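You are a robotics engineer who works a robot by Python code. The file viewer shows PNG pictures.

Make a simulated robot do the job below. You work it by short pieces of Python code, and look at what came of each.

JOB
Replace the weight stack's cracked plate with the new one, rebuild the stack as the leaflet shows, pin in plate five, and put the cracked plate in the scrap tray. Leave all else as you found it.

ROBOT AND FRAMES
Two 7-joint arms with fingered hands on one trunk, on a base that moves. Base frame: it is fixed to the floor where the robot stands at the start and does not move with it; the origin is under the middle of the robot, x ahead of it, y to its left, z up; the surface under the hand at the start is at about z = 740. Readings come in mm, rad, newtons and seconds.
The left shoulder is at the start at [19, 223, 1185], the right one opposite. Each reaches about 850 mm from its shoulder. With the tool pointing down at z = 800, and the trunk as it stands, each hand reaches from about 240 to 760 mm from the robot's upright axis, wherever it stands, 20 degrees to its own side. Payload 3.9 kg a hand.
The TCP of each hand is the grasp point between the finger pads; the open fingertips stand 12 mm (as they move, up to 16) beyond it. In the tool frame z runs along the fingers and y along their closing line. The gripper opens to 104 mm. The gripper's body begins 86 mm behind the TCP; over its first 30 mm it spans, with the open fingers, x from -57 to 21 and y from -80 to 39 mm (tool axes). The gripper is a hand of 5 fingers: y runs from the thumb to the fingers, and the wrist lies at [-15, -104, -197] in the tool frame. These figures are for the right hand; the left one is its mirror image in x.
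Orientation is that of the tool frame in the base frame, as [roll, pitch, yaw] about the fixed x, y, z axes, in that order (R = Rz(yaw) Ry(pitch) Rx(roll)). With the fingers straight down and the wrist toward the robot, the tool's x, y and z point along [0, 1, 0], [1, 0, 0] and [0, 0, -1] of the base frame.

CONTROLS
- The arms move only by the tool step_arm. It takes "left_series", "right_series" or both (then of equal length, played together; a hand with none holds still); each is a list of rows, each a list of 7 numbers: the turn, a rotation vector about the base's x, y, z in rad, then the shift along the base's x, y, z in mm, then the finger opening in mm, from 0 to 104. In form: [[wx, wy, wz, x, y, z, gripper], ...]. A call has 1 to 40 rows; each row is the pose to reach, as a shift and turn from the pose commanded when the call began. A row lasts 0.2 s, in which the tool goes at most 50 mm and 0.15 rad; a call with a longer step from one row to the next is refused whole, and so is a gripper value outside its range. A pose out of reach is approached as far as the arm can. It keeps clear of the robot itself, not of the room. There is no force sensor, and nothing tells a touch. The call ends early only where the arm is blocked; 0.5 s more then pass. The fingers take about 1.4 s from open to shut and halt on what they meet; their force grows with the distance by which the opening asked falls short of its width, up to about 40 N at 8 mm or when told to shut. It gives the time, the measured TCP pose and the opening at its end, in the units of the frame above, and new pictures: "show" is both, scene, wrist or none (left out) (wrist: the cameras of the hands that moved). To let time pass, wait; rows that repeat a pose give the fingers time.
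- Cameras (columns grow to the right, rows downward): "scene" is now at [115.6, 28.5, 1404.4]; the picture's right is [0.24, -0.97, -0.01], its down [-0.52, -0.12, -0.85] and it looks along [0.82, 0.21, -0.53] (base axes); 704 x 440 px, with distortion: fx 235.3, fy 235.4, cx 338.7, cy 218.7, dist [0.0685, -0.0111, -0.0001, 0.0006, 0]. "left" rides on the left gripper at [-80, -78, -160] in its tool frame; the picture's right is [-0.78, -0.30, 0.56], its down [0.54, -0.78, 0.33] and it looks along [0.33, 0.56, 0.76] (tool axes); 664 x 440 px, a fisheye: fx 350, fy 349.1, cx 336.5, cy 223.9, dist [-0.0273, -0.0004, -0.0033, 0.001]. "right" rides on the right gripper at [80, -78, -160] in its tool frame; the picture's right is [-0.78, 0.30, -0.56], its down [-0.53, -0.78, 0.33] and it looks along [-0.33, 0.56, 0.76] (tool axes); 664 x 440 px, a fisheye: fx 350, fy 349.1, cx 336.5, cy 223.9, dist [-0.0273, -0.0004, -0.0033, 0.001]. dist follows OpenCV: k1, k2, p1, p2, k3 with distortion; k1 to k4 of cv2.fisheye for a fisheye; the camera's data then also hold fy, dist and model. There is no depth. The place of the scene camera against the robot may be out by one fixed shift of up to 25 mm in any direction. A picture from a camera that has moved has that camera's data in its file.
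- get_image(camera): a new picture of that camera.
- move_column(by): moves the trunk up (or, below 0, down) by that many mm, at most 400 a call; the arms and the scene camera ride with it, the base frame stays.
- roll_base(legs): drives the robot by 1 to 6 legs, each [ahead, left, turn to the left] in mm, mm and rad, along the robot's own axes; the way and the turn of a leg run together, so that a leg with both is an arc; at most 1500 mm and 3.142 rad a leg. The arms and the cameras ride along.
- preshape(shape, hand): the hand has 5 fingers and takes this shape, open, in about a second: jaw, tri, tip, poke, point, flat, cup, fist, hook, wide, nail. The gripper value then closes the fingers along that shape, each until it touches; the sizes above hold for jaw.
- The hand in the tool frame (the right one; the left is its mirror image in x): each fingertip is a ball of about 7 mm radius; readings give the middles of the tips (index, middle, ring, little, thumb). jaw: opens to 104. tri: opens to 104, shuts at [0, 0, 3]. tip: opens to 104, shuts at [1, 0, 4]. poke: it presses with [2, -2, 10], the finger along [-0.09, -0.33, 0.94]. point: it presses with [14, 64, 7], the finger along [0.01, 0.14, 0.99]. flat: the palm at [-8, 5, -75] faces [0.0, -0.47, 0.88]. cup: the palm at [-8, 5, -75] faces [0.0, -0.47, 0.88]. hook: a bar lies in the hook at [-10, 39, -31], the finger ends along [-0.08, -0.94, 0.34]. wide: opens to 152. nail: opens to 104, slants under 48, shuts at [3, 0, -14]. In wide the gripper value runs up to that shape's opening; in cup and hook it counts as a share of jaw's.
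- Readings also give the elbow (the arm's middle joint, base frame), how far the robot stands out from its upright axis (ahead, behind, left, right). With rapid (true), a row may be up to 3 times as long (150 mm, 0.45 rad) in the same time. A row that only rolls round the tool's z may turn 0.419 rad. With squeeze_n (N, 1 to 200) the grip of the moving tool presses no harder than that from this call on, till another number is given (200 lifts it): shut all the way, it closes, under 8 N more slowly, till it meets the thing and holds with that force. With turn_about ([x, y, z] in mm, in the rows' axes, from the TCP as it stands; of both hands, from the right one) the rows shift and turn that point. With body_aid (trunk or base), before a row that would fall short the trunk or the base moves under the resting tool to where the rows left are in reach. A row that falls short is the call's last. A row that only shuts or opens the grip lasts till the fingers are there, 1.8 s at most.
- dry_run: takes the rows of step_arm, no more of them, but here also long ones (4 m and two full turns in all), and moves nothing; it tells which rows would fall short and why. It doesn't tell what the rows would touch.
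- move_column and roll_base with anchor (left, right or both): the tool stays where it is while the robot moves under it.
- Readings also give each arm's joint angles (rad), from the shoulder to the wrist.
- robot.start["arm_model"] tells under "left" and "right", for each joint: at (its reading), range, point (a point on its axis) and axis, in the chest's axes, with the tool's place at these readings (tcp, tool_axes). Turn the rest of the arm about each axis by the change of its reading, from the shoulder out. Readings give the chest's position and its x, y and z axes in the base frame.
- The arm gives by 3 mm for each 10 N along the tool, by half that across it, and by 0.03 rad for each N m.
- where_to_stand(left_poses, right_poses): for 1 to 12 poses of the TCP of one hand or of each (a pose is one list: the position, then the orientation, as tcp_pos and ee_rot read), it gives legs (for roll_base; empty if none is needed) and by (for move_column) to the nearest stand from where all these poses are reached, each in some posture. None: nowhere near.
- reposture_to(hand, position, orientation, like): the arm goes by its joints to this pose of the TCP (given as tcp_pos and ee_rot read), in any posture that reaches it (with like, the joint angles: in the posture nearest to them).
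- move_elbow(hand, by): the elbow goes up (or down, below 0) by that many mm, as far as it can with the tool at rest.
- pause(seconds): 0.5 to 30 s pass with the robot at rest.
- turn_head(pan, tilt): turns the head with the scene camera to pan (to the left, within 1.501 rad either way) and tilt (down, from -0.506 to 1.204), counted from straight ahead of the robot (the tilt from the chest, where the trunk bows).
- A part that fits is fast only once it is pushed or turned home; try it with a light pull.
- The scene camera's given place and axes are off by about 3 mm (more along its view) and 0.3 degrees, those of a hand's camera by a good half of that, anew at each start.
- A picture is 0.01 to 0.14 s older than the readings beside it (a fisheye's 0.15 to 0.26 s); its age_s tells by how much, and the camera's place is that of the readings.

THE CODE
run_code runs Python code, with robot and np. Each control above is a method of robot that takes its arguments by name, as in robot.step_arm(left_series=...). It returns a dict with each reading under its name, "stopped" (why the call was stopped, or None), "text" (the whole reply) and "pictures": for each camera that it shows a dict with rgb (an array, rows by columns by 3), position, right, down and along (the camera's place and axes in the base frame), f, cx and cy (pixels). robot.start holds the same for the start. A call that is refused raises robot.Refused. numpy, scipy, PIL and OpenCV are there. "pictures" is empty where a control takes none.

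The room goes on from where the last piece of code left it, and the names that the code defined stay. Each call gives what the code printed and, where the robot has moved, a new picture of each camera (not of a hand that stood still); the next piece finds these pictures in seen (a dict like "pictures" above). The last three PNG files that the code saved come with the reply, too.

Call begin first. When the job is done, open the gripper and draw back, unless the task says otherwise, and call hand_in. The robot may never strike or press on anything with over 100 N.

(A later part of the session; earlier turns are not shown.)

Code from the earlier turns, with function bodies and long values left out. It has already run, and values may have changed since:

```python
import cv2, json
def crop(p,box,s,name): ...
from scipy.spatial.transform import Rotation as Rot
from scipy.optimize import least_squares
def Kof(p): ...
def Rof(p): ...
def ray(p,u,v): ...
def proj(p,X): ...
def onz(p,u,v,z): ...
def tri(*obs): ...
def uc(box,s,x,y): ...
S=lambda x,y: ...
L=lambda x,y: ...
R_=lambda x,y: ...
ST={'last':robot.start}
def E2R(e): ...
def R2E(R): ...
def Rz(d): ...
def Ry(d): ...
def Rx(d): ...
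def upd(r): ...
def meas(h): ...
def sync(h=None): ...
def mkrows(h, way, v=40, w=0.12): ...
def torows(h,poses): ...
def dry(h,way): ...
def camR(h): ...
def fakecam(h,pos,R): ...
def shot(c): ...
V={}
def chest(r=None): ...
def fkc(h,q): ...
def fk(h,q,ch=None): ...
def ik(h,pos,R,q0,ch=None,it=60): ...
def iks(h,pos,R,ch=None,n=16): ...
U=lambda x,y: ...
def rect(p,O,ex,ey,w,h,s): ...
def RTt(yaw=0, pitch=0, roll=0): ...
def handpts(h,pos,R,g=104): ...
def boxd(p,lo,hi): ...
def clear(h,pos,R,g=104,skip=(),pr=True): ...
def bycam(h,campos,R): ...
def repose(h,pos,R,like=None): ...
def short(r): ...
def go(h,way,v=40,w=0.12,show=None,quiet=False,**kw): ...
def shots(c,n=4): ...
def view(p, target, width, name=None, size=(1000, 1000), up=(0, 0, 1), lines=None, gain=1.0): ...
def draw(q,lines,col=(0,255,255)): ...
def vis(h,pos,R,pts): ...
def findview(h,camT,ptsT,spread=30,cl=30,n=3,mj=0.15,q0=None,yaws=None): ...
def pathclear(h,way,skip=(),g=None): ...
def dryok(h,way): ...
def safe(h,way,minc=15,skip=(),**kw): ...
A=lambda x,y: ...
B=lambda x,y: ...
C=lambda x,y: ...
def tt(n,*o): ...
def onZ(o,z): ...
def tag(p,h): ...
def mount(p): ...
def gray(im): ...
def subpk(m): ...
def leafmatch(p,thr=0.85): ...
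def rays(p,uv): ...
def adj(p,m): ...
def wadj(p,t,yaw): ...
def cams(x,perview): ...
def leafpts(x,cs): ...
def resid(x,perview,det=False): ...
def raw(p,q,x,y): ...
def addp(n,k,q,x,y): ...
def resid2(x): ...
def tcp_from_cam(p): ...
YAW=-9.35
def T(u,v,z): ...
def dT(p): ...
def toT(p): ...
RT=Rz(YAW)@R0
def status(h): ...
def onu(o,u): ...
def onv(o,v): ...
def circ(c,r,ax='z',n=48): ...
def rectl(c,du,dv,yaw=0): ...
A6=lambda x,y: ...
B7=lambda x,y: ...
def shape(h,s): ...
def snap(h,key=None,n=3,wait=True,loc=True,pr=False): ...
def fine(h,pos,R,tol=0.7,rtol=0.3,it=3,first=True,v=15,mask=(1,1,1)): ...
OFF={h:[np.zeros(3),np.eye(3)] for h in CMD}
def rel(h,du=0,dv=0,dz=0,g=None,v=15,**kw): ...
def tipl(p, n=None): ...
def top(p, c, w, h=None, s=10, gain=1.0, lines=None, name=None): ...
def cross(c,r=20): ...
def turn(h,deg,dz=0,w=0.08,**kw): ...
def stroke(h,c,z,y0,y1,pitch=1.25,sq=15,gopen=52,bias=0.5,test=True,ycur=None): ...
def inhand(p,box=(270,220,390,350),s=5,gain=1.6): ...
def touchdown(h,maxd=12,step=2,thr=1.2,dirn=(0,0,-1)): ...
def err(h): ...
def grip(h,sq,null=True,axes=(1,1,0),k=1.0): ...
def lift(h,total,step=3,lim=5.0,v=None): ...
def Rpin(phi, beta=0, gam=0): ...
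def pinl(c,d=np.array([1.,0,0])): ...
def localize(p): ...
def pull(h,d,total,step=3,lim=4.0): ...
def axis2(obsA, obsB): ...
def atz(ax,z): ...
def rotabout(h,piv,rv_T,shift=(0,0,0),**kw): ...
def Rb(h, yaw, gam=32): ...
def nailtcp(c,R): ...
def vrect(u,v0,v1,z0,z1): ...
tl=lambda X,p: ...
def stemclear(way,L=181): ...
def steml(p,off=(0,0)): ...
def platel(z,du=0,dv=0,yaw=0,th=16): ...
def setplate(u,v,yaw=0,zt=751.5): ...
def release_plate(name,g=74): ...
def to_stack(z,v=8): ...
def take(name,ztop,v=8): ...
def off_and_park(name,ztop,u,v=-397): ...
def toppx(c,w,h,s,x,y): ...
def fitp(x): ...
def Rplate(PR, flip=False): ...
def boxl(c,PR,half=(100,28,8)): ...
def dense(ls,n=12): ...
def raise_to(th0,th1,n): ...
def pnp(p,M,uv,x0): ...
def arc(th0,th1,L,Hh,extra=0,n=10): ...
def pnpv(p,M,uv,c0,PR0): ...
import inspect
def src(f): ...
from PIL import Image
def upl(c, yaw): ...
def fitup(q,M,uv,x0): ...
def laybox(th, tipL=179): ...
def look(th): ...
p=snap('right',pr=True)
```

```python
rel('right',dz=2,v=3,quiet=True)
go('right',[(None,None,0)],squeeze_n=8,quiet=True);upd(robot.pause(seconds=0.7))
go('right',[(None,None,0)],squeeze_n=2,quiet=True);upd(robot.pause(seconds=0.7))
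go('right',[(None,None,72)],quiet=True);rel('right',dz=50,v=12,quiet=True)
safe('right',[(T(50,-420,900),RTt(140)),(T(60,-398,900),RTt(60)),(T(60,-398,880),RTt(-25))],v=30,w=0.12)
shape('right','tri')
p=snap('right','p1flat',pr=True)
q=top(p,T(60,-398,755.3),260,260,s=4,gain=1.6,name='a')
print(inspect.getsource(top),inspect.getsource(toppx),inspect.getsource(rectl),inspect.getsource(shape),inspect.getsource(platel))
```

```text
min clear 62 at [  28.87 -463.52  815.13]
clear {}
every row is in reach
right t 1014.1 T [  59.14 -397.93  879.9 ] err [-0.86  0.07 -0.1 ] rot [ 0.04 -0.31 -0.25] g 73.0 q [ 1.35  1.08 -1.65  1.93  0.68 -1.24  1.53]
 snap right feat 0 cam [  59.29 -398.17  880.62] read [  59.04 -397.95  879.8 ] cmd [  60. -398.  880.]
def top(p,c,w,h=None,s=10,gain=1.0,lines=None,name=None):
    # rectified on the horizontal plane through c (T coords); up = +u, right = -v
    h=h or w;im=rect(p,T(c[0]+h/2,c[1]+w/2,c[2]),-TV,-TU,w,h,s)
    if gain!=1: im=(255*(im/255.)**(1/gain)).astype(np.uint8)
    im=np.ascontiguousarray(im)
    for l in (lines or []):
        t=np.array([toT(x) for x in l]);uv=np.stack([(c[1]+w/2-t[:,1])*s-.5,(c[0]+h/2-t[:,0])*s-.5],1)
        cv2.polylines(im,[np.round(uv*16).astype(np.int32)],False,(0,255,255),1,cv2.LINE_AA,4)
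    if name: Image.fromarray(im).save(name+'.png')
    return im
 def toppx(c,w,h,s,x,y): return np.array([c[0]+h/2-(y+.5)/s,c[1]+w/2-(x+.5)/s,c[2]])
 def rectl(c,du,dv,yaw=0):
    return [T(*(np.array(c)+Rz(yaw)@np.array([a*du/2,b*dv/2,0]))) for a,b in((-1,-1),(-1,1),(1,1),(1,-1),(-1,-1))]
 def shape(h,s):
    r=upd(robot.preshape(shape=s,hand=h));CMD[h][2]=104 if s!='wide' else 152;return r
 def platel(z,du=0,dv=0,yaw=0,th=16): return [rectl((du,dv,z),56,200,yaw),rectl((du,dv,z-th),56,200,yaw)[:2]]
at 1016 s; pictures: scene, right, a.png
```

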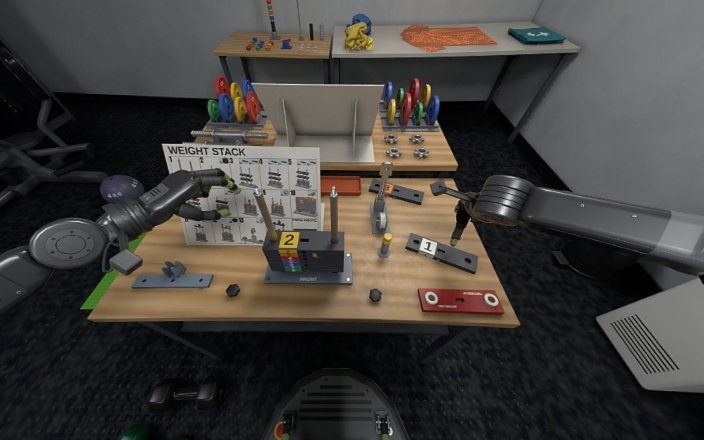

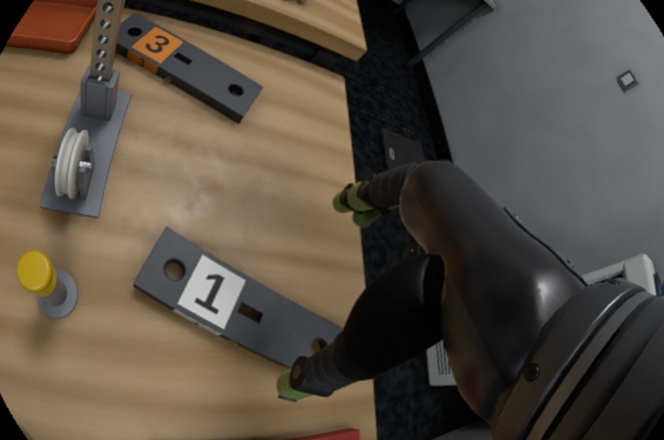

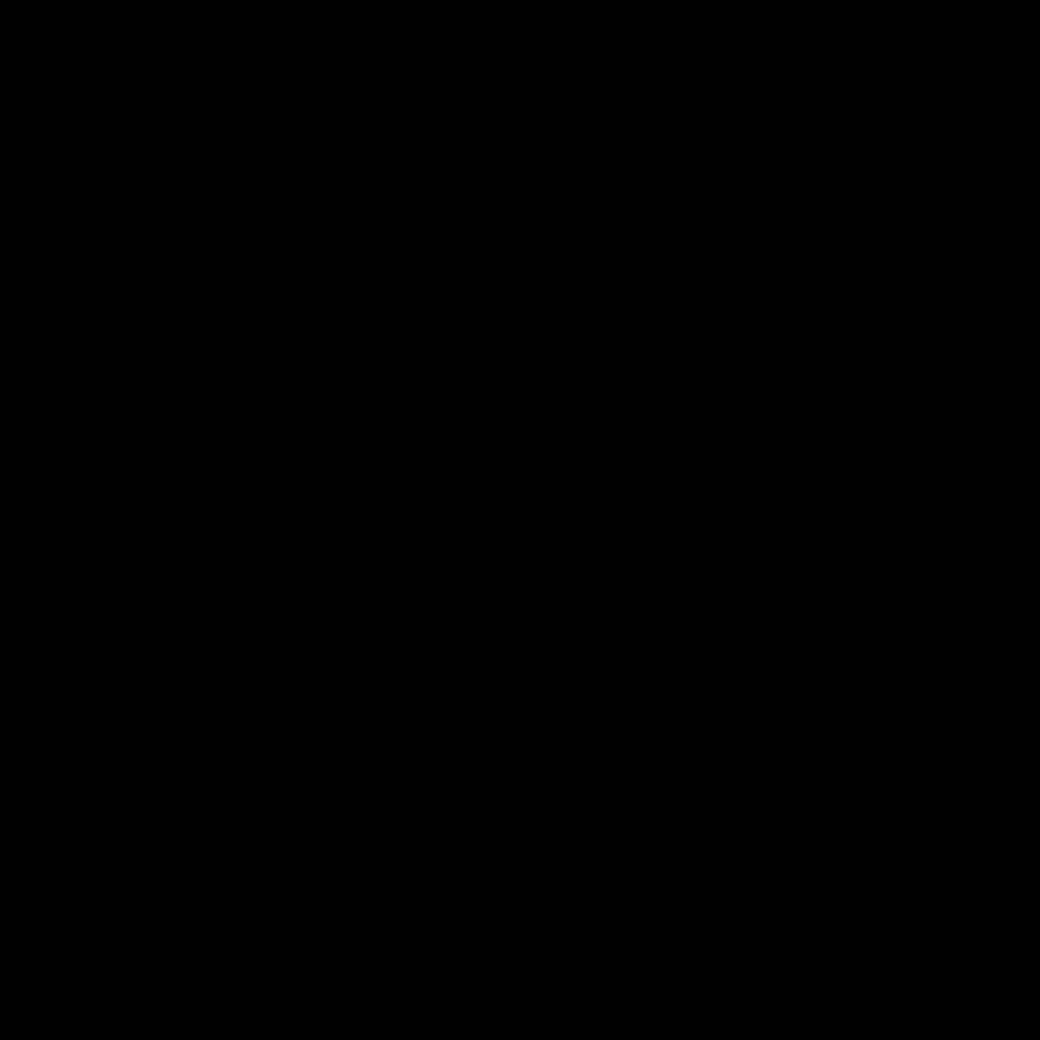

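```python
c1=np.array([58.5,-399,755.3])
top(p,c1,260,200,s=5,gain=1.6,name='a',lines=[rectl(c1,56,200,-25)])
```

```text
at 1016 s; pictures: a.png
```

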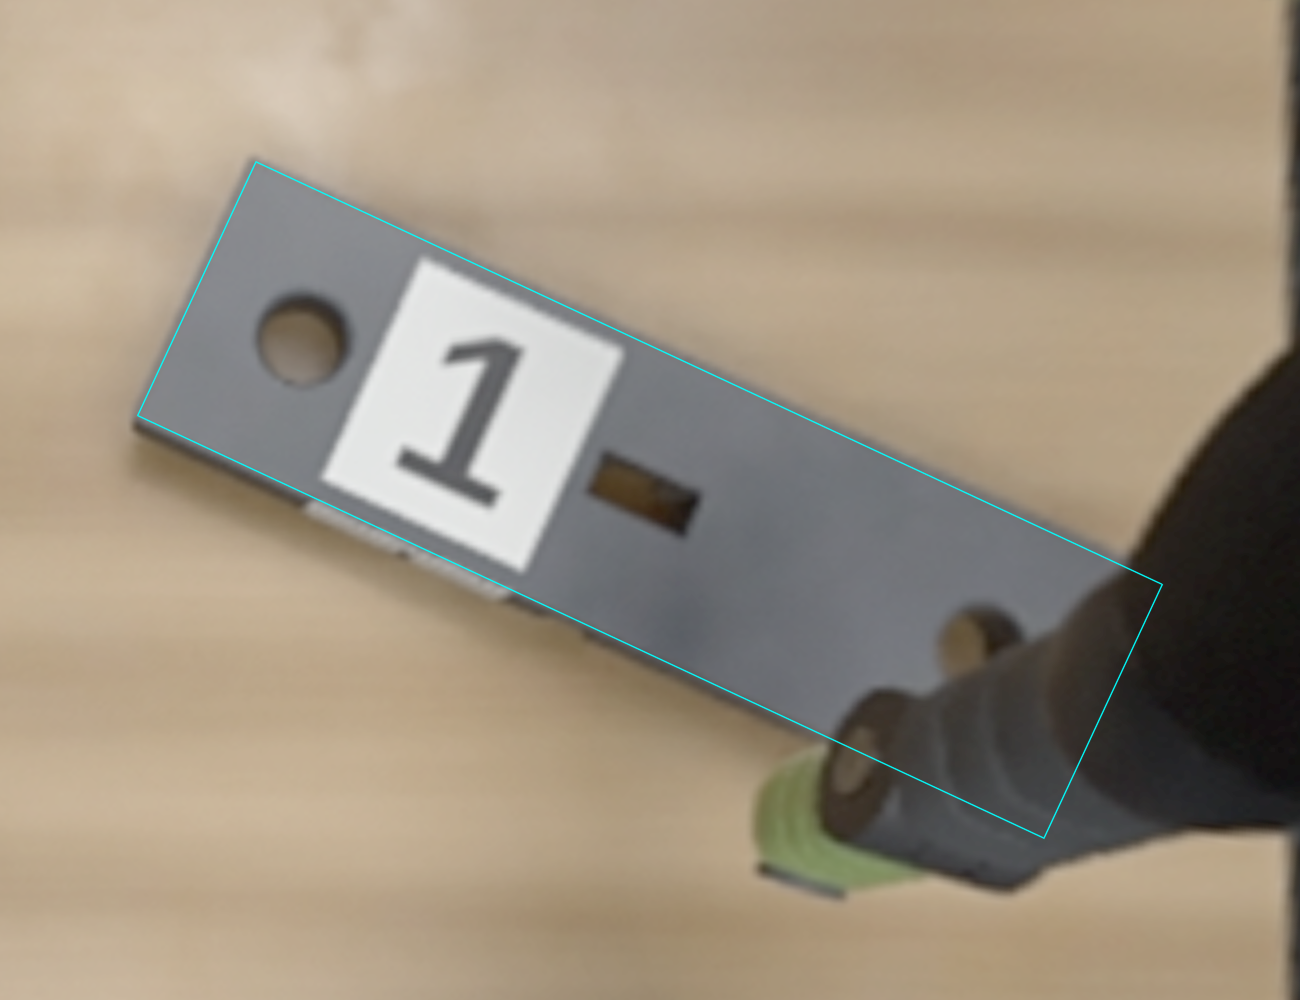

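```python
c1=np.array([59.6,-397.9,755.3]);Y1=-24.7
go('right',[(None,None,76)],quiet=True);print(ST['last']['right_fingertips'])
safe('right',[(T(c1[0],c1[1],785),RTt(Y1))],v=25,minc=10)
OFF['right']=[np.zeros(3),np.eye(3)]
p=fine('right',T(c1[0],c1[1],765),RTt(Y1),v=8,it=1)
p=snap('right',pr=True)
def relplate(p,c,yaw):
    PR=Rz(yaw);print('tips in plate(top origin)',[np.round(PR.T@(toT(p['ep']+p['eR']@t)-c),1).tolist() for t in p['tips']])
relplate(p,c1,Y1)
top(p,c1,260,200,s=5,gain=1.6,name='a',lines=[rectl(c1,56,200,Y1),circ(c1+Rz(Y1)@[0,75,0],9),rectl(c1,9,21,Y1)])
```

```text
[[7.6, 44.6, 3.8], [-8.4, 46.1, 4.3], [-24.5, -6.8, -55.0], [-35.5, -8.1, -60.0], [-0.3, -46.4, 2.8]]
min clear 32 at [  59.6 -397.9  785. ]
clear {'table': (32, 1)}
every row is in reach
right t 1020.3 T [  57.83 -396.73  784.3 ] err [-1.77  1.17 -0.7 ] rot [ 0.04 -0.18 -0.03] g 75.9 q [ 1.16  0.99 -1.71  1.76  0.49 -1.08  1.65]
 fine right feat 0 err [-1.03  0.81  0.79] rot [ 0.12 -0.22 -0.  ]
 fine right feat 0 err [-0.33 -0.34  0.85] rot [ 0.11 -0.2   0.01]
 snap right feat 0 cam [  59.07 -398.54  765.56] read [  59.31 -397.7   766.3 ] cmd [  60.47 -398.58  764.33]
tips in plate(top origin) [[44.3, 7.2, 6.9], [45.8, -8.8, 6.3], [-7.2, -25.1, 65.5], [-8.5, -36.2, 70.4], [-46.7, -0.8, 7.6]]
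at 1023 s; pictures: scene, right, a.png
```

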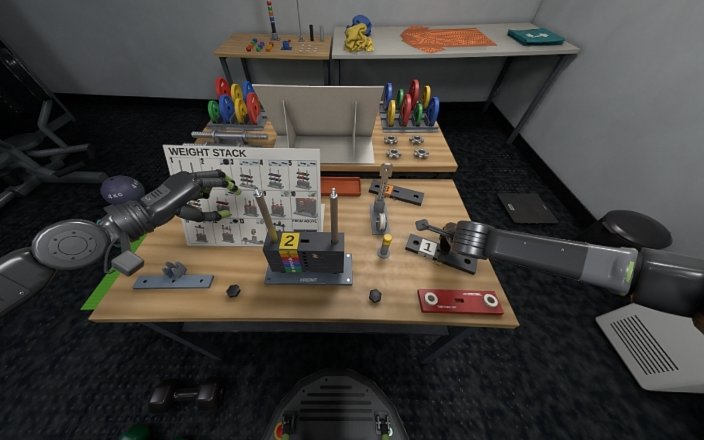

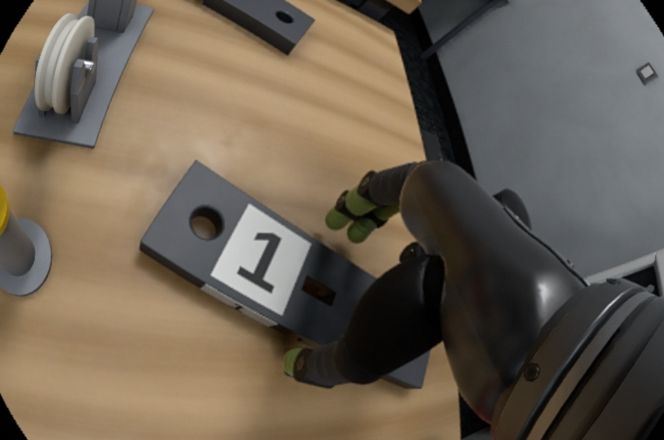

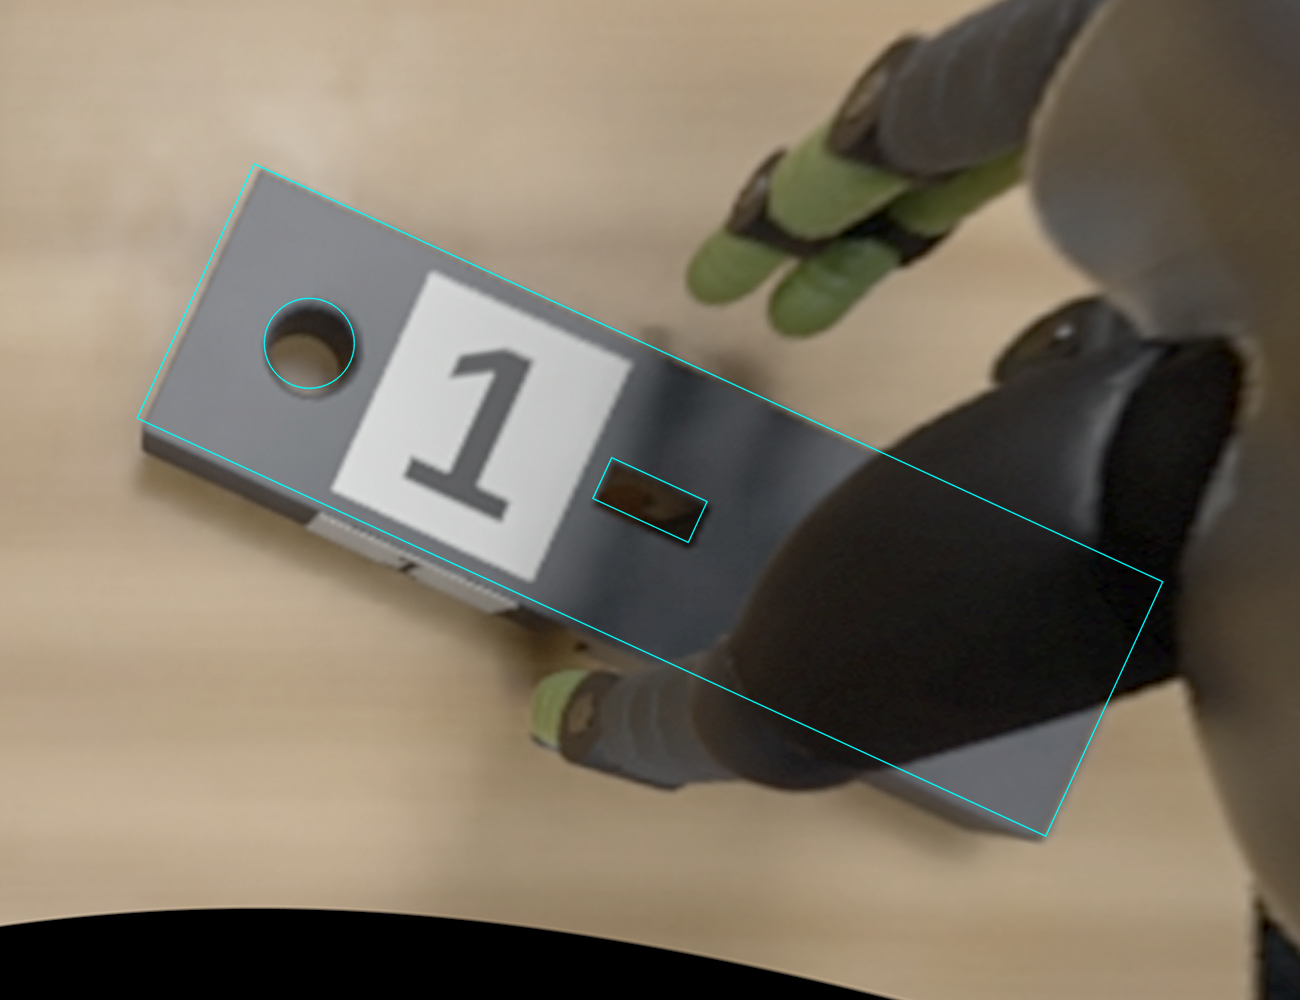

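```python
c1=np.array([58.8,-398.4,755.3])
rel('right',-0.3,0,-8,v=4,quiet=True)
touchdown('right',12,thr=1.3)
e=err('right')[0];print(e)
rel('right',dz=max(e[2],0)+1.0,v=3);p=snap('right',pr=True)
grip('right',40)
g0=snap('right','t_g0',pr=True);relplate(g0,c1,Y1)
lift('right',15,3,lim=9)
upd(robot.pause(seconds=1))
g1=snap('right','t_g1',pr=True);l=snap('left',wait=False);print(g1['tips'][[0,1,4]].tolist())
dz=g1['ep'][2]-g0['ep'][2];print(dz)
Image.fromarray(np.hstack([g0['rgb'][130:440,100:480],g1['rgb'][130:440,100:480]])).resize((1900,775),Image.BICUBIC).save('a.png')
view(l,T(*c1),260,gain=1.6,size=(1000,700),name='b',lines=platel(755.3+dz,c1[0],c1[1],Y1));
```

```text
contact [np.float64(1.4), np.float64(2.4), np.float64(0.3), np.float64(1.1), np.float64(-0.1)] [  60.97 -397.94  751.5 ]
[0.79 0.65 5.17]
right t 1027.8 T [  60.55 -399.12  752.8 ] err [ 0.38 -0.53  0.3 ] rot [-0.08 -0.13 -0.15] g 79.2 q [ 1.1   0.95 -1.7   1.68  0.45 -1.03  1.67]
 snap right feat 0 cam [  59.25 -398.63  752.92] read [  60.44 -399.04  752.9 ] cmd [  60.17 -398.58  752.5 ]
grip 41.1 defl [-1.33  0.08 -0.4 ] [-0.05 -0.1   0.34] [[7.6, 32.3, 3.8], [-9.5, 31.9, 2.4], [-25.1, -4.4, -65.4], [-36.7, -6.6, -69.7], [0.2, -33.5, 3.7]]
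  after null [-0.25  0.26 -0.4 ] [ 0.   -0.    0.29]
 snap right feat 0 cam [  59.02 -397.58  753.31] read [  58.84 -398.59  752.5 ] cmd [  58.84 -398.5   752.5 ]
tips in plate(top origin) [[33.0, 7.6, -6.4], [33.5, -9.3, -5.2], [-4.6, -24.5, 63.1], [-6.8, -36.1, 67.5], [-33.2, -0.2, -5.7]]
[[0.2, 0.7, -2.4], [0.1, 1.1, -5.2], [1.9, -0.6, -4.6], [0.8, -0.4, -0.6], [-0.2, 0.5, -2.0]]
 snap right feat 0 cam [  59.85 -398.16  769.15] read [  59.01 -398.36  766.  ] cmd [  58.84 -398.5   767.5 ]
[[8.4, 32.9, 4.3], [-8.9, 31.9, 3.2], [0.5, -33.8, 4.0]]
14.90421247758104
at 1038 s; pictures: scene, right, a.png, b.png
```

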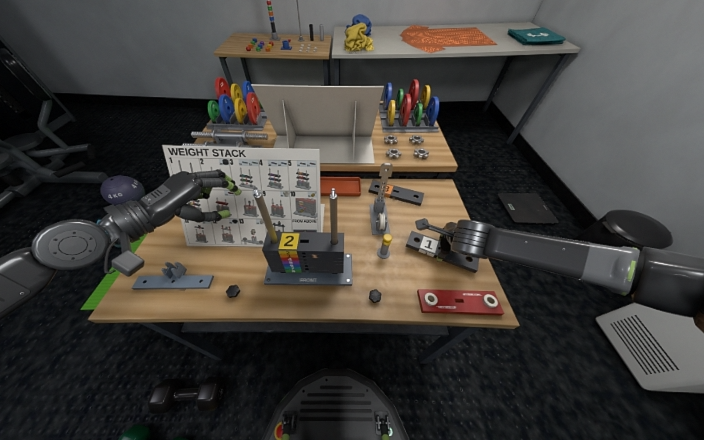

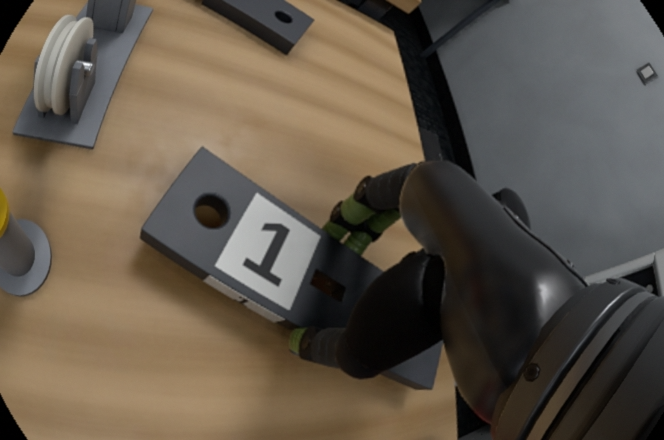

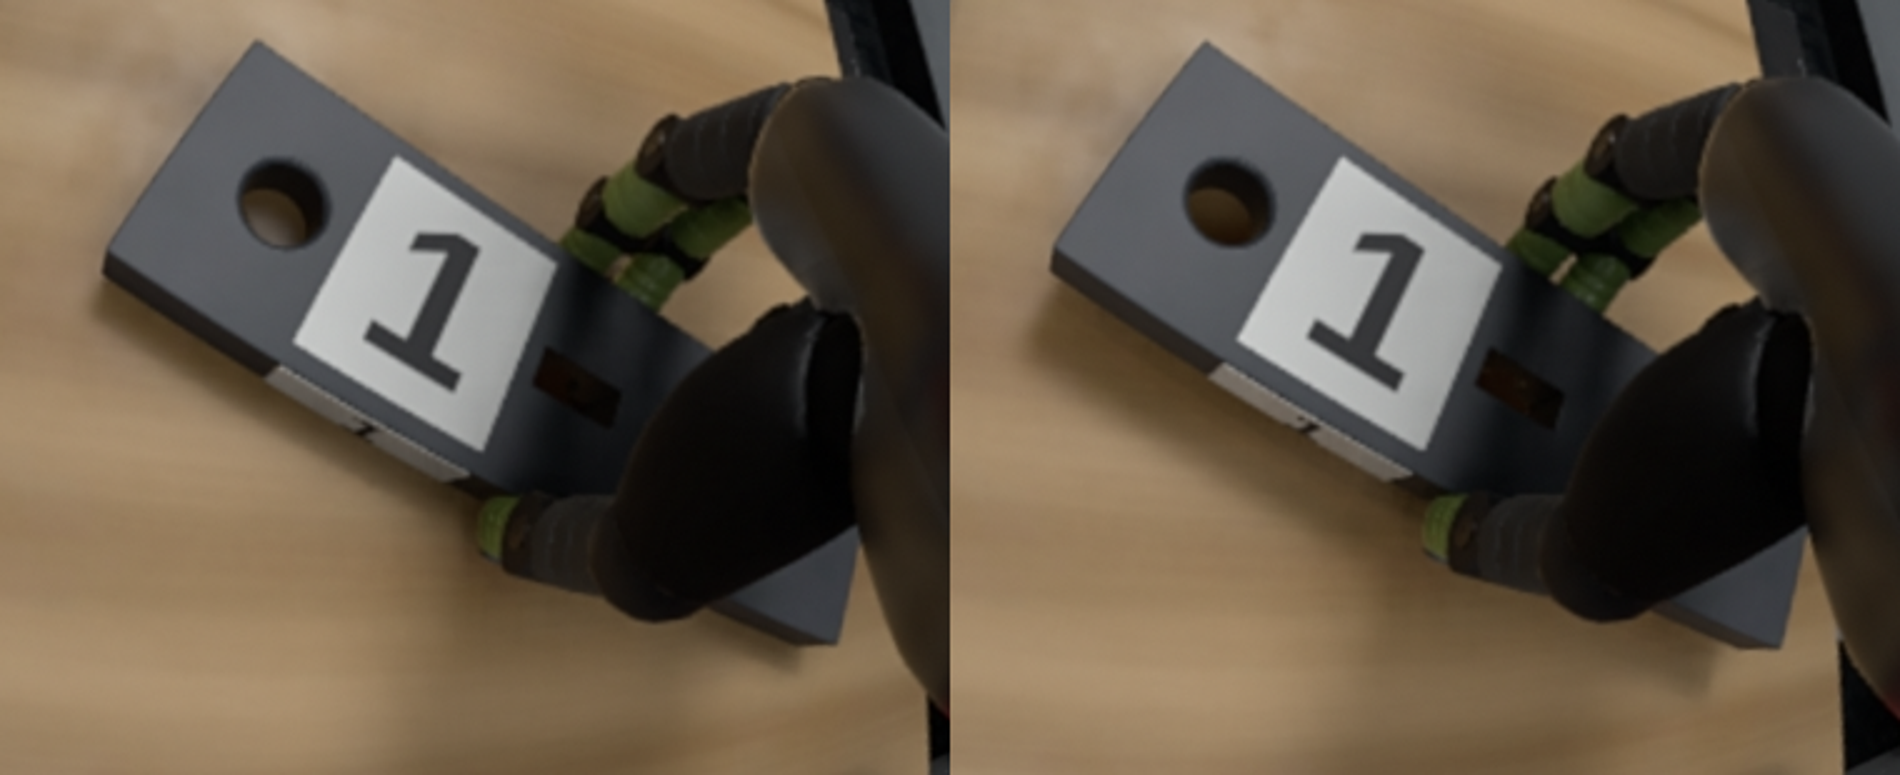

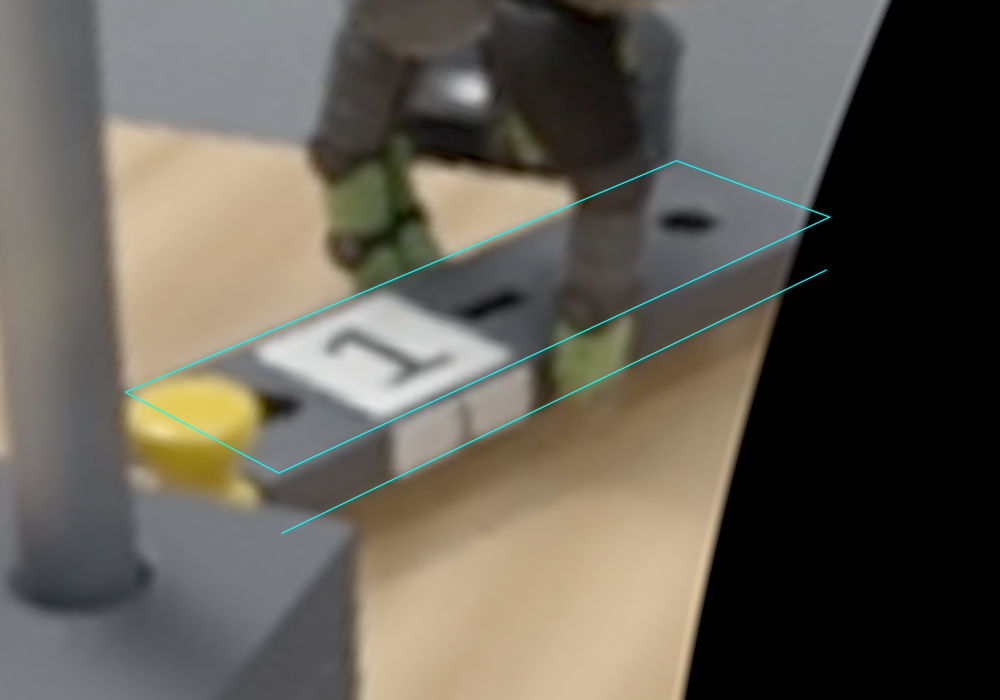

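```python
from scipy.ndimage import map_coordinates, gaussian_filter
def seg(a_,b_,step=3):
    a_=np.array(a_,float);b_=np.array(b_,float);n=max(2,int(np.linalg.norm(b_-a_)/step));t=np.linspace(0,1,n)[:,None]
    d=(b_-a_)/np.linalg.norm(b_-a_);return a_+(b_-a_)*t,np.tile(d,(n,1))
def ring(c,r,n=24,t0=0,t1=360):
    t=np.radians(np.linspace(t0,t1,n,endpoint=False));return np.array(c,float)+r*np.c_[np.cos(t),np.sin(t),0*t],np.c_[-np.sin(t),np.cos(t),0*t]
LAB=[12.7,57.3,24.2]
def platemodel(label=True):
    S=[seg((-26,100,0),(26,100,0)),seg((28,98,0),(28,18,0)),seg((-28,98,-16),(-28,18,-16)),seg((-28,98,0),(-28,60,0)),ring((0,75,0),9),
       seg((-26,-100,0),(8,-100,0),1.5),seg((-28,-98,-16),(-28,-66,-16),1.5),seg((-28,-98,0),(-28,-66,0),3)]
    if label:
        a0,a1,b=LAB;S+=[seg((-b+2,a0,0),(b-2,a0,0)),seg((-b+2,a1,0),(b-2,a1,0)),seg((-b,a0+2,0),(-b,a1-2,0)),seg((b,a0+2,0),(b,a1-2,0))]
    return np.vstack([s[0] for s in S]),np.vstack([s[1] for s in S]),np.concatenate([[i]*len(s[0]) for i,s in enumerate(S)])
def Tm(X):
    o=T(0,0,0);B=np.array([T(1,0,0)-o,T(0,1,0)-o,T(0,0,1)-o]);return o+np.asarray(X)@B
def edgefit(ps,c,PR,models,ranges=(5,3,2,1.5),prior=(5,5,5,5,5,5),show=None,pr=True):
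    if isinstance(ps,dict): ps=[ps];models=[models]
    x=np.zeros(6);c=np.array(c,float)
    ims=[gaussian_filter(255*(p['rgb']/255.)**0.7,(0.6,0.6,0)) for p in ps]
    def pose(x): return c+x[:3],Rot.from_rotvec(np.radians(x[3:])).as_matrix()@PR
    for rg in ranges:
        obs=[];cc,RR=pose(x)
        for p,im,(M,D,ids) in zip(ps,ims,models):
            uv=proj(p,Tm(cc+M@RR.T));t=proj(p,Tm(cc+(M+0.5*D)@RR.T))-uv;t/=np.linalg.norm(t,axis=1)[:,None];n=np.c_[-t[:,1],t[:,0]]
            s=np.arange(-rg-0.5,rg+0.51,0.25);P=uv[:,None,None]+s[None,:,None,None]*n[:,None,None]+np.array([-1,0,1])[None,None,:,None]*t[:,None,None]
            val=np.stack([map_coordinates(im[...,k],[P[...,1],P[...,0]],order=3,mode='nearest').mean(2) for k in range(3)],-1)
            g=np.linalg.norm(val[:,4:]-val[:,:-4],axis=2);ss=s[2:-2];gw=g*np.exp(-0.5*(ss/(1.2*rg))**2)
            k=gw.argmax(1)
            for _ in range(4):
                i=np.arange(len(k));kp=np.minimum(k+1,len(ss)-1);km=np.maximum(k-1,0);k=np.where(g[i,kp]>g[i,k],kp,np.where(g[i,km]>g[i,k],km,k))
            ok=(k>0)&(k<len(ss)-1)&(g[i,k]>4);k=np.clip(k,1,len(ss)-2)
            den=g[i,k-1]-2*g[i,k]+g[i,k+1];off=ss[k]+0.25*np.clip(0.5*(g[i,k-1]-g[i,k+1])/np.where(np.abs(den)<1e-6,-1,den),-1,1)
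            obs.append((p,M[ok],(uv+off[:,None]*n)[ok],n[ok],np.minimum(g[i,k][ok]/15,1),ids[ok]))
        def res(x):
            cc,RR=pose(x);return [((proj(p,Tm(cc+M@RR.T))-q)*n).sum(1) for p,M,q,n,w,_ in obs]
        f=lambda x:np.r_[np.concatenate([r*o[4] for r,o in zip(res(x),obs)]),0.3*x/np.array(prior)]
        x=least_squares(f,x,loss='soft_l1',f_scale=0.25).x
    cc,RR=pose(x);r=np.concatenate(res(x))
    if pr: print(' fit n',len(r),'mad',np.median(np.abs(r)).round(2),'c',cc,'rpy',Rot.from_matrix(RR).as_euler('xyz',degrees=True))
    ST['efobs']=(obs,res(x))
    return cc,RR
def inhand(p,c,PR):
    # plate pose against the tool (axes as T axes for a yaw-0 hand)
    Rh=Rz(-YAW)@p['eR']@RT.T@Rz(YAW);return Rh.T@(c-toT(p['ep'])),Rh.T@PR
def fromhand(p,ih):
    Rh=Rz(-YAW)@p['eR']@RT.T@Rz(YAW);return toT(p['ep'])+Rh@ih[0],Rh@ih[1]
def rpy(R): return Rot.from_matrix(R).as_euler('xyz',degrees=True)
PM=platemodel()
for g,z in ((g0,755.3),(g1,770)):
    cc,RR=edgefit(g,[58.8,-398.4,z],Rz(Y1),PM);ih=inhand(g,cc,RR);print('  in hand',ih[0],rpy(ih[1]))
    o,r=ST['efobs'];print('  by edge',[(int(i),np.median(r[0][o[0][5]==i]).round(2).item()) for i in np.unique(o[0][5])])
```

```text
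fit n 170 mad 0.23 c [  57.92 -397.72  757.34] rpy [  1.36  -0.84 -24.54]
  in hand [-1.04 -0.2   4.36] [ 1.52 -0.68  0.03]
  by edge [(0, 0.01), (1, 0.3), (2, 0.13), (3, -0.0), (4, 0.01), (5, 0.02), (6, -0.02), (7, -0.01), (8, -0.23), (11, 0.33)]
 fit n 169 mad 0.18 c [  58.8  -397.53  771.74] rpy [  1.21  -0.38 -25.16]
  in hand [-0.96  0.34  3.85] [ 1.33 -0.58 -0.52]
  by edge [(0, -0.01), (1, 0.24), (2, 0.04), (3, 0.0), (4, 0.06), (5, 0.05), (6, -0.04), (7, -0.05), (8, -0.46), (11, 0.24)]
at 1038 s; pictures: none, as the robot has not moved
```

```python
for key,cc in (('p1flat',[59.6,-397.9,755.3]),('t_g0',[58.8,-397.6,755.3])):
    g=V[key]
    c_,R_=edgefit(g,cc,Rz(Y1),PM,ranges=(4,3,3),prior=(5,5,0.001,0.001,0.001,5))
    o,r=ST['efobs'];print('  by edge',[(int(i),np.median(r[0][o[0][5]==i]).round(2).item(),int((o[0][5]==i).sum())) for i in np.unique(o[0][5])])
g=V['t_g0']
def plateview(g,c_,R_,s=7,w=220,h=90,gain=1.6,z=0):
    xs,ys=np.meshgrid(w/2-(np.arange(w*s)+.5)/s,h/2-(np.arange(h*s)+.5)/s)
    X=np.stack([ys,xs,z+0*xs],-1);uv=proj(g,Tm(c_+X@R_.T)).astype(np.float32)
    im=cv2.remap(g['rgb'],uv[...,0],uv[...,1],cv2.INTER_CUBIC);im=np.ascontiguousarray((255*(im/255.)**(1/gain)).astype(np.uint8))
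    for m in PM[0]:
        if m[2]==z: cv2.circle(im,(int((w/2-m[1])*s),int((h/2-m[0])*s)),1,(0,255,255),-1)
    return im
Image.fromarray(plateview(g,c_,R_,8)).save('a.png')
```

```text
fit n 168 mad 1.26 c [  59.96 -397.01  755.3 ] rpy [ -0.    -0.   -24.89]
  by edge [(0, -1.24, 17), (1, 0.75, 13), (2, 1.71, 26), (3, -1.4, 11), (4, -0.22, 24), (5, -0.51, 7), (6, -0.64, 10), (7, 1.03, 6), (8, 2.2, 14), (9, 2.22, 14), (10, 0.11, 13), (11, -0.12, 13)]
 fit n 183 mad 0.81 c [  58.94 -397.58  755.3 ] rpy [  0.    -0.   -25.01]
  by edge [(0, -0.03, 17), (1, 2.04, 24), (2, -0.38, 26), (3, -0.84, 12), (4, -1.17, 24), (5, -0.03, 22), (6, 0.0, 21), (7, 0.4, 10), (8, -2.76, 1), (10, -1.17, 13), (11, -1.14, 13)]
at 1038 s; pictures: a.png
```

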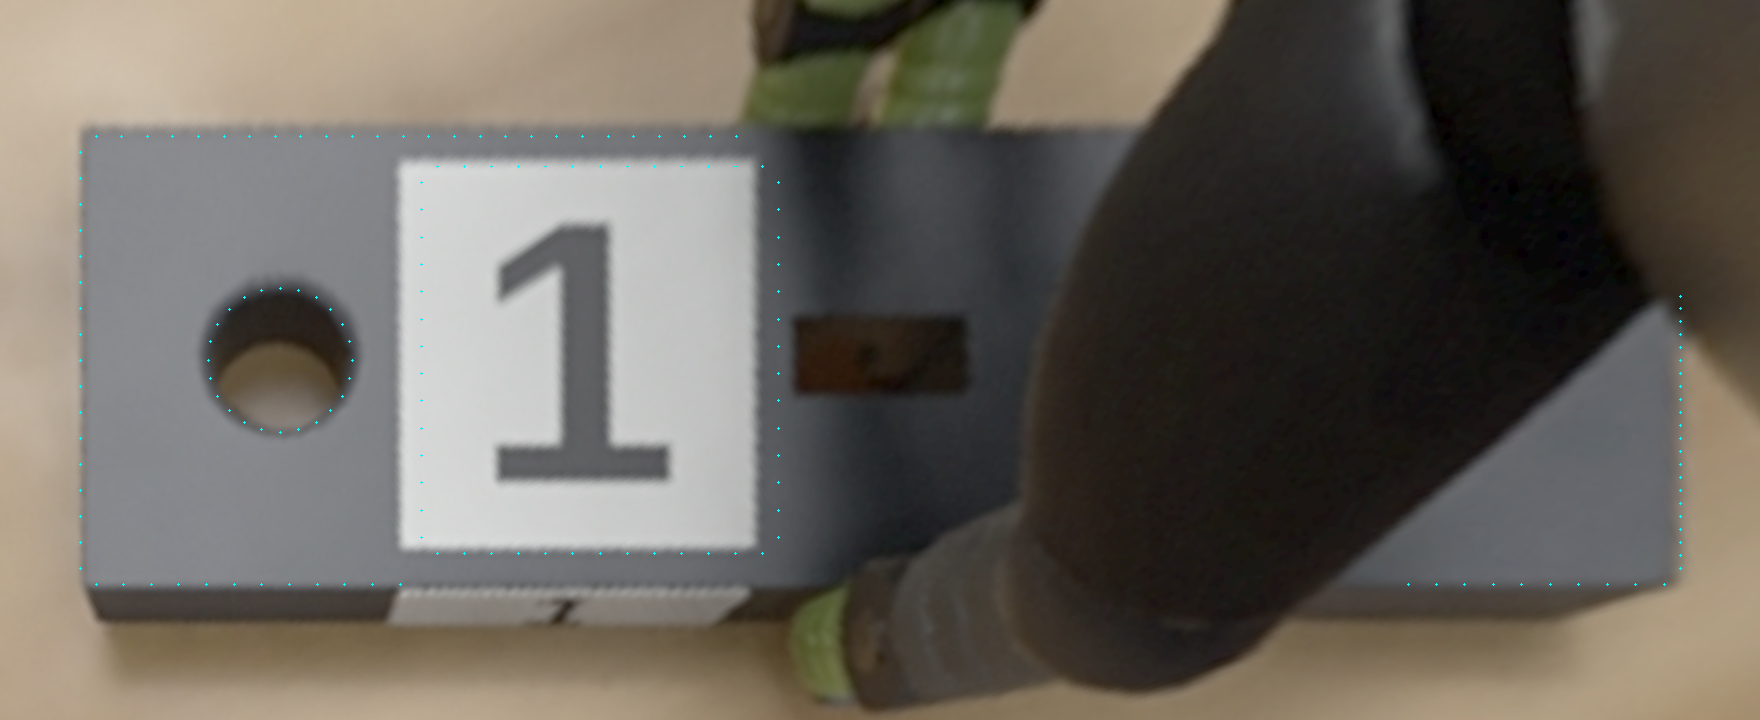

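```python
LAB=[15.6,60.2,24.4];HW=28.7
def platemodel(label=True,right=True,slot=True):
    S=[seg((-26,100,0),(26,100,0)),seg((HW,98,0),(HW,20,0)),seg((-HW,98,-16),(-HW,62,-16)),seg((-HW,98,0),(-HW,62,0)),ring((0,75,0),9.6)]
    if right: S+=[seg((-26,-100,0),(4,-100,0),1.5),seg((-HW,-98,-16),(-HW,-70,-16),1.5),seg((-HW,-98,0),(-HW,-62,0),3)]
    if label:
        a0,a1,b=LAB;S+=[seg((-b+2,a0,0),(b-2,a0,0)),seg((-b+2,a1,0),(b-2,a1,0)),seg((-b,a0+2,0),(-b,a1-2,0)),seg((b,a0+2,0),(b,a1-2,0))]
    return np.vstack([s[0] for s in S]),np.vstack([s[1] for s in S]),np.concatenate([[i]*len(s[0]) for i,s in enumerate(S)])
PM=platemodel()
def byedge():
    o,r=ST['efobs']
    for oo,rr in zip(o,r): print('  by edge',[(int(i),np.median(rr[oo[5]==i]).round(2).item(),int((oo[5]==i).sum())) for i in np.unique(oo[5])])
for g,z in ((g0,755.3),(g1,770)):
    cc,RR=edgefit(g,[59.3,-397.8,z],Rz(-25),PM);ih=inhand(g,cc,RR);print('  in hand',ih[0],rpy(ih[1]));byedge()
IH=ih
def chk(key=None,model=None,pr=False):
    global IH
    p=snap('right',key,n=2,pr=pr);c_,R_=fromhand(p,IH);c_,R_=edgefit(p,c_,R_,model or PM);IH=inhand(p,c_,R_);print('  in hand',IH[0],rpy(IH[1]));return p,c_,R_
z=767.5
safe('right',[(T(80,-400,z),RTt(0))],v=10,w=0.06,minc=5);chk()
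upd(robot.pause(seconds=10));chk()
go('right',[(T(110,-400,z+10),None),(T(50,-400,z),None),(T(80,-430,z+10),None),(T(80,-390,z),None),(T(80,-400,z),None)],v=30);chk();
```

```text
fit n 191 mad 0.12 c [  59.37 -397.85  755.38] rpy [  0.05  -0.4  -24.92]
  in hand [0.33 0.29 2.39] [ 0.21 -0.23 -0.34]
  by edge [(0, 0.06, 17), (1, 0.03, 26), (2, 0.09, 12), (3, -0.18, 12), (4, -0.43, 22), (5, -0.03, 19), (6, 0.0, 18), (7, 0.12, 11), (8, 0.12, 14), (9, -0.13, 14), (10, -0.74, 13), (11, 0.1, 13)]
 fit n 191 mad 0.13 c [  60.3  -397.65  769.7 ] rpy [ -0.17   0.08 -25.57]
  in hand [0.46 0.86 1.81] [-0.05 -0.12 -0.93]
  by edge [(0, 0.01, 17), (1, 0.06, 26), (2, -0.03, 12), (3, -0.23, 12), (4, -0.25, 22), (5, -0.01, 19), (6, -0.01, 18), (7, 0.15, 11), (8, 0.14, 14), (9, -0.15, 14), (10, -0.54, 13), (11, 0.1, 13)]
min clear 14 at [  80.  -400.   767.5]
clear {'table': (14, 1)}
every row is in reach
right t 1040.4 T [  81.47 -398.72  766.9 ] err [ 1.47  1.28 -0.6 ] rot [ 0.06 -0.03  0.02] g 39.8 q [ 1.21  1.01 -1.79  1.61  0.6  -0.65  1.2 ]
 fit n 191 mad 0.12 c [  80.72 -400.47  769.13] rpy [-0.63 -0.05  0.06]
  in hand [-0.1  -0.35  1.16] [-0.76  0.02 -0.  ]
 fit n 185 mad 0.27 c [  79.38 -398.88  770.74] rpy [-2.95  0.    0.51]
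  in hand [-1.37  1.12  2.86] [-3.07  0.09  0.45]
right t 1053.9 T [  79.75 -400.01  764.7 ] err [-0.25 -0.01 -2.8 ] rot [ 0.06 -0.15  0.02] g 39.3 q [ 1.2   1.01 -1.79  1.61  0.59 -0.65  1.21]
 fit n 187 mad 0.25 c [  78.57 -400.36  767.85] rpy [-4.02 -0.17  0.52]
  in hand [-0.96  0.26  2.4 ] [-4.12 -0.11  0.47]
at 1054 s; pictures: scene, right
```

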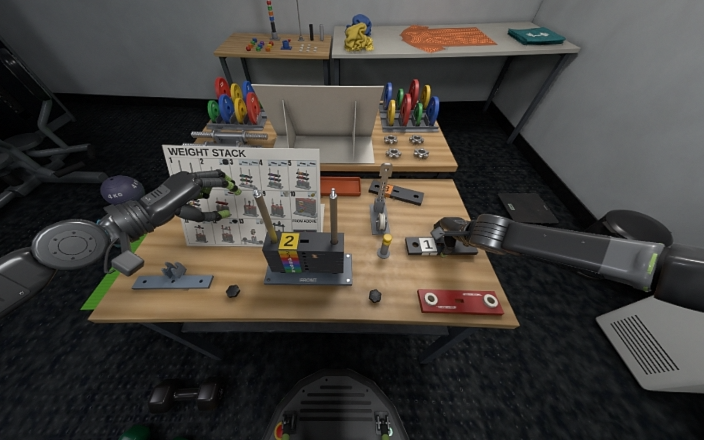

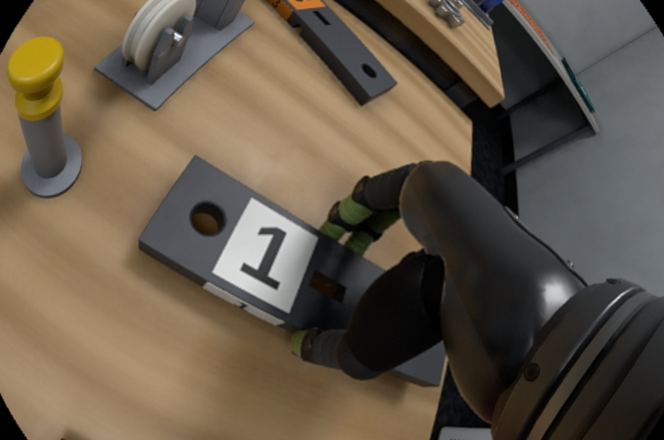

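```python
def inhand(p,c,PR):
    tp,tR=tcp_from_cam(p);Rh=Rz(-YAW)@tR@RT.T@Rz(YAW);return Rh.T@(c-toT(tp)),Rh.T@PR
def fromhand(p,ih):
    tp,tR=tcp_from_cam(p);Rh=Rz(-YAW)@tR@RT.T@Rz(YAW);return toT(tp)+Rh@ih[0],Rh@ih[1]
for g,z in ((g0,755.3),(g1,770)):
    cc,RR=edgefit(g,[59.3,-397.8,z],Rz(-25),PM,pr=False);ih=inhand(g,cc,RR);print('  in hand',ih[0],rpy(ih[1]),g['tips'][[0,1,4]].tolist())
g=ST['snapright'];cc,RR=edgefit(g,[78.6,-400.4,767.9],Rx(-4),PM,pr=False);IH=inhand(g,cc,RR);print('  in hand',IH[0],rpy(IH[1]),g['tips'][[0,1,4]].tolist())
def chk(key=None,model=None,pr=False,wait=True,n=2):
    global IH
    p=snap('right',key,n=n,pr=pr,wait=wait);c_,R_=fromhand(p,IH);c_,R_=edgefit(p,c_,R_,model or PM,pr=False);IH=inhand(p,c_,R_)
    r=np.concatenate(ST['efobs'][1])
    print(' t',ST['last'].get('time',ST['last'].get('time_s')),'c',c_.round(1),'rpy',rpy(R_).round(1),'| hand',IH[0].round(1),rpy(IH[1]).round(1),'mad',np.median(np.abs(r)).round(2),len(r),p['tips'][[0,1,4]].tolist());return p,c_,R_
print(list(ST['last'].keys()))
rel('right',dz=-8,v=3,quiet=True);chk()
touchdown('right',14,thr=1.6);chk()
e=err('right')[0];rel('right',dz=max(e[2]-1,0),v=3);chk()
go('right',[(None,None,70)],quiet=True);chk();
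```

```text
in hand [ 0.43 -0.1   2.07] [ 0.17 -0.22 -0.33] [[7.1, 33.0, 4.2], [-9.8, 33.5, 3.0], [-0.6, -33.2, 3.3]]
  in hand [0.19 0.65 0.55] [-0.09 -0.12 -0.95] [[8.4, 32.9, 4.3], [-8.9, 31.9, 3.2], [0.5, -33.8, 4.0]]
  in hand [-0.75  0.73  1.56] [-4.15 -0.1   0.45] [[9.2, 31.9, 3.5], [-9.2, 31.3, 2.0], [0.0, -34.2, 2.5]]
['stopped', 'text', 'clock', 'left_tcp_pos', 'left_ee_rot', 'left_grip_width', 'left_shape', 'left_fingertips', 'left_joint angles', 'left_elbow', 'right_tcp_pos', 'right_ee_rot', 'right_grip_width', 'right_shape', 'right_fingertips', 'right_joint angles', 'right_elbow', 'trunk travel left (down, up)', 'robot x, y, heading', 'stands out', 'chest position', 'chest axes', 'head pan, tilt', 'pictures']
 t None c [  77.9 -398.3  758.8] rpy [-2.6 -0.5  0.5] | hand [-0.5  0.8  0.3] [-2.8 -0.5  0.4] mad 0.15 188 [[9.2, 31.9, 3.5], [-9.2, 31.3, 2.0], [0.0, -34.2, 2.5]]
contact [np.float64(1.5), np.float64(4.7), np.float64(0.5), np.float64(-0.7)] [  81.22 -399.67  752.7 ]
 t None c [  79.7 -399.8  755.3] rpy [ 0.2 -0.3  0.1] | hand [-0.5  0.3  0.9] [-0.1 -0.1  0. ] mad 0.14 190 [[9.2, 31.9, 3.5], [-9.5, 31.5, 2.1], [0.0, -34.2, 2.5]]
right t 1058.7 T [  80.46 -400.    754.2 ] err [0.46 0.   2.6 ] rot [ 0.11 -0.03 -0.09] g 40.0 q [ 1.17  0.99 -1.78  1.58  0.57 -0.63  1.22]
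 t None c [  78.5 -398.5  755.7] rpy [ 0.3 -0.2 -0. ] | hand [-0.4  0.2  0.8] [-0.  -0.2 -0.1] mad 0.14 191 [[8.9, 32.4, 3.7], [-9.5, 31.5, 2.1], [0.0, -34.2, 2.5]]
 t None c [  79.1 -398.3  755.7] rpy [ 0.2 -0.3  0.1] | hand [-0.3  0.3  2.2] [-0.  -0.  -0.1] mad 0.14 190 [[8.1, 42.3, 4.8], [-7.9, 45.2, 4.0], [0.1, -42.9, 3.0]]
at 1062 s; pictures: scene, right
```

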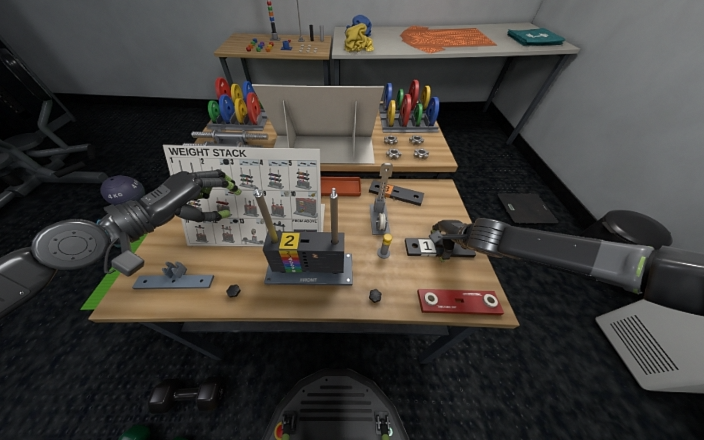

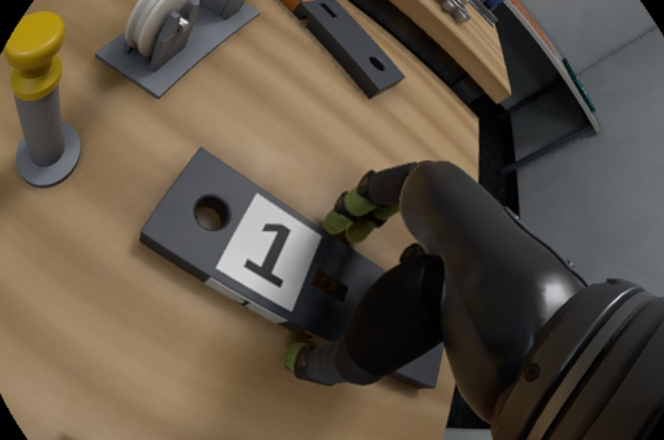

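```python
def chk(key=None,model=None,pr=False,wait=True,n=2,tips=False):
    global IH
    p=snap('right',key,n=n,pr=pr,wait=wait);c_,R_=fromhand(p,IH);c_,R_=edgefit(p,c_,R_,model or PM,pr=False);IH=inhand(p,c_,R_)
    r=np.concatenate(ST['efobs'][1])
    print(' t',ST['last']['clock'],'c',c_.round(1),'rpy',rpy(R_).round(1),'| hand',IH[0].round(1),rpy(IH[1]).round(1),'mad',np.median(np.abs(r)).round(2),len(r),p['tips'][[0,1,4]].tolist() if tips else '');return p,c_,R_
def shiftopen(du=0,dv=0,dz=0):
    global IH
    rel('right',du,dv,dz,v=3,quiet=True);IH=(IH[0]-np.array([du,dv,dz]),IH[1])
def trial(sq=40,wait=4,n=3):
    global IH
    grip('right',sq);chk(tips=True)
    rel('right',dz=14,v=3,quiet=True);chk(tips=True)
    for i in range(n): upd(robot.pause(seconds=wait));chk()
    rel('right',dz=-7,v=3,quiet=True);IH=(IH[0],Rot.from_rotvec(Rot.from_matrix(IH[1]).as_rotvec()*0.7).as_matrix())
    rel('right',dz=-7,v=2,quiet=True);IH=(IH[0],np.eye(3));chk()
    go('right',[(None,None,70)],quiet=True);upd(robot.pause(seconds=1));chk()
shiftopen(0,1.5,0.5);chk()
trial()
```

```text
t 1062.9 c [  79.3 -399.2  755.3] rpy [ 0.1 -0.4 -0. ] | hand [-0.3 -0.5  2.5] [ 0.1 -0.1 -0. ] mad 0.16 190 
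grip 60.5 defl [ 1.36 -0.28  0.5 ] [0.   0.   0.11] [[8.1, 33.2, 4.0], [-8.5, 33.1, 4.3], [-24.2, -7.2, -56.0], [-36.2, -9.4, -61.8], [-0.1, -40.0, 4.0]]
  after null [ 1.06  1.59 -0.4 ] [0.17 0.06 0.11]
 t 1066.7 c [  78.7 -398.8  755.2] rpy [ 0.1 -0.2 -0. ] | hand [-2.3 -1.9  2.6] [-0.1  0.1 -0.5] mad 0.15 189 [[8.1, 29.6, 4.7], [-9.7, 30.4, 3.1], [0.6, -35.8, 1.8]]
 t 1069.4 c [  80.  -401.4  767.4] rpy [ 2.1  0.2 -0. ] | hand [-2.2 -3.   1.3] [ 1.8  0.3 -0.1] mad 0.13 191 [[6.7, 30.6, 3.6], [-9.6, 30.4, 4.1], [-0.5, -36.5, 2.5]]
 t 1073.9 c [  77.5 -401.6  769.6] rpy [4.8 5.5 2. ] | hand [-4.6 -3.1  3.6] [4.6 5.6 1.9] mad 0.5 92 
 t 1078.4 c [  79.6 -400.   766.8] rpy [3.3 0.4 0.1] | hand [-2.5 -1.5  0.8] [3.2 0.5 0.1] mad 0.13 192 
 t 1082.9 c [  79.5 -401.2  766.8] rpy [ 3.4  0.3 -0.3] | hand [-2.7 -2.6  0.8] [ 3.2  0.4 -0.3] mad 0.11 191 
 t 1085.7 c [  78.6 -397.5  756. ] rpy [ 0.3 -0.2 -0.3] | hand [-2.9 -0.6  0.8] [ 0.   0.  -0.4] mad 0.13 192 
 t 1089.4 c [  78.2 -398.2  755.2] rpy [ 0.1 -0.2 -0.4] | hand [-2.1  0.1  2.4] [ 0.   0.  -0.4] mad 0.15 190
at 1089 s; pictures: scene
```

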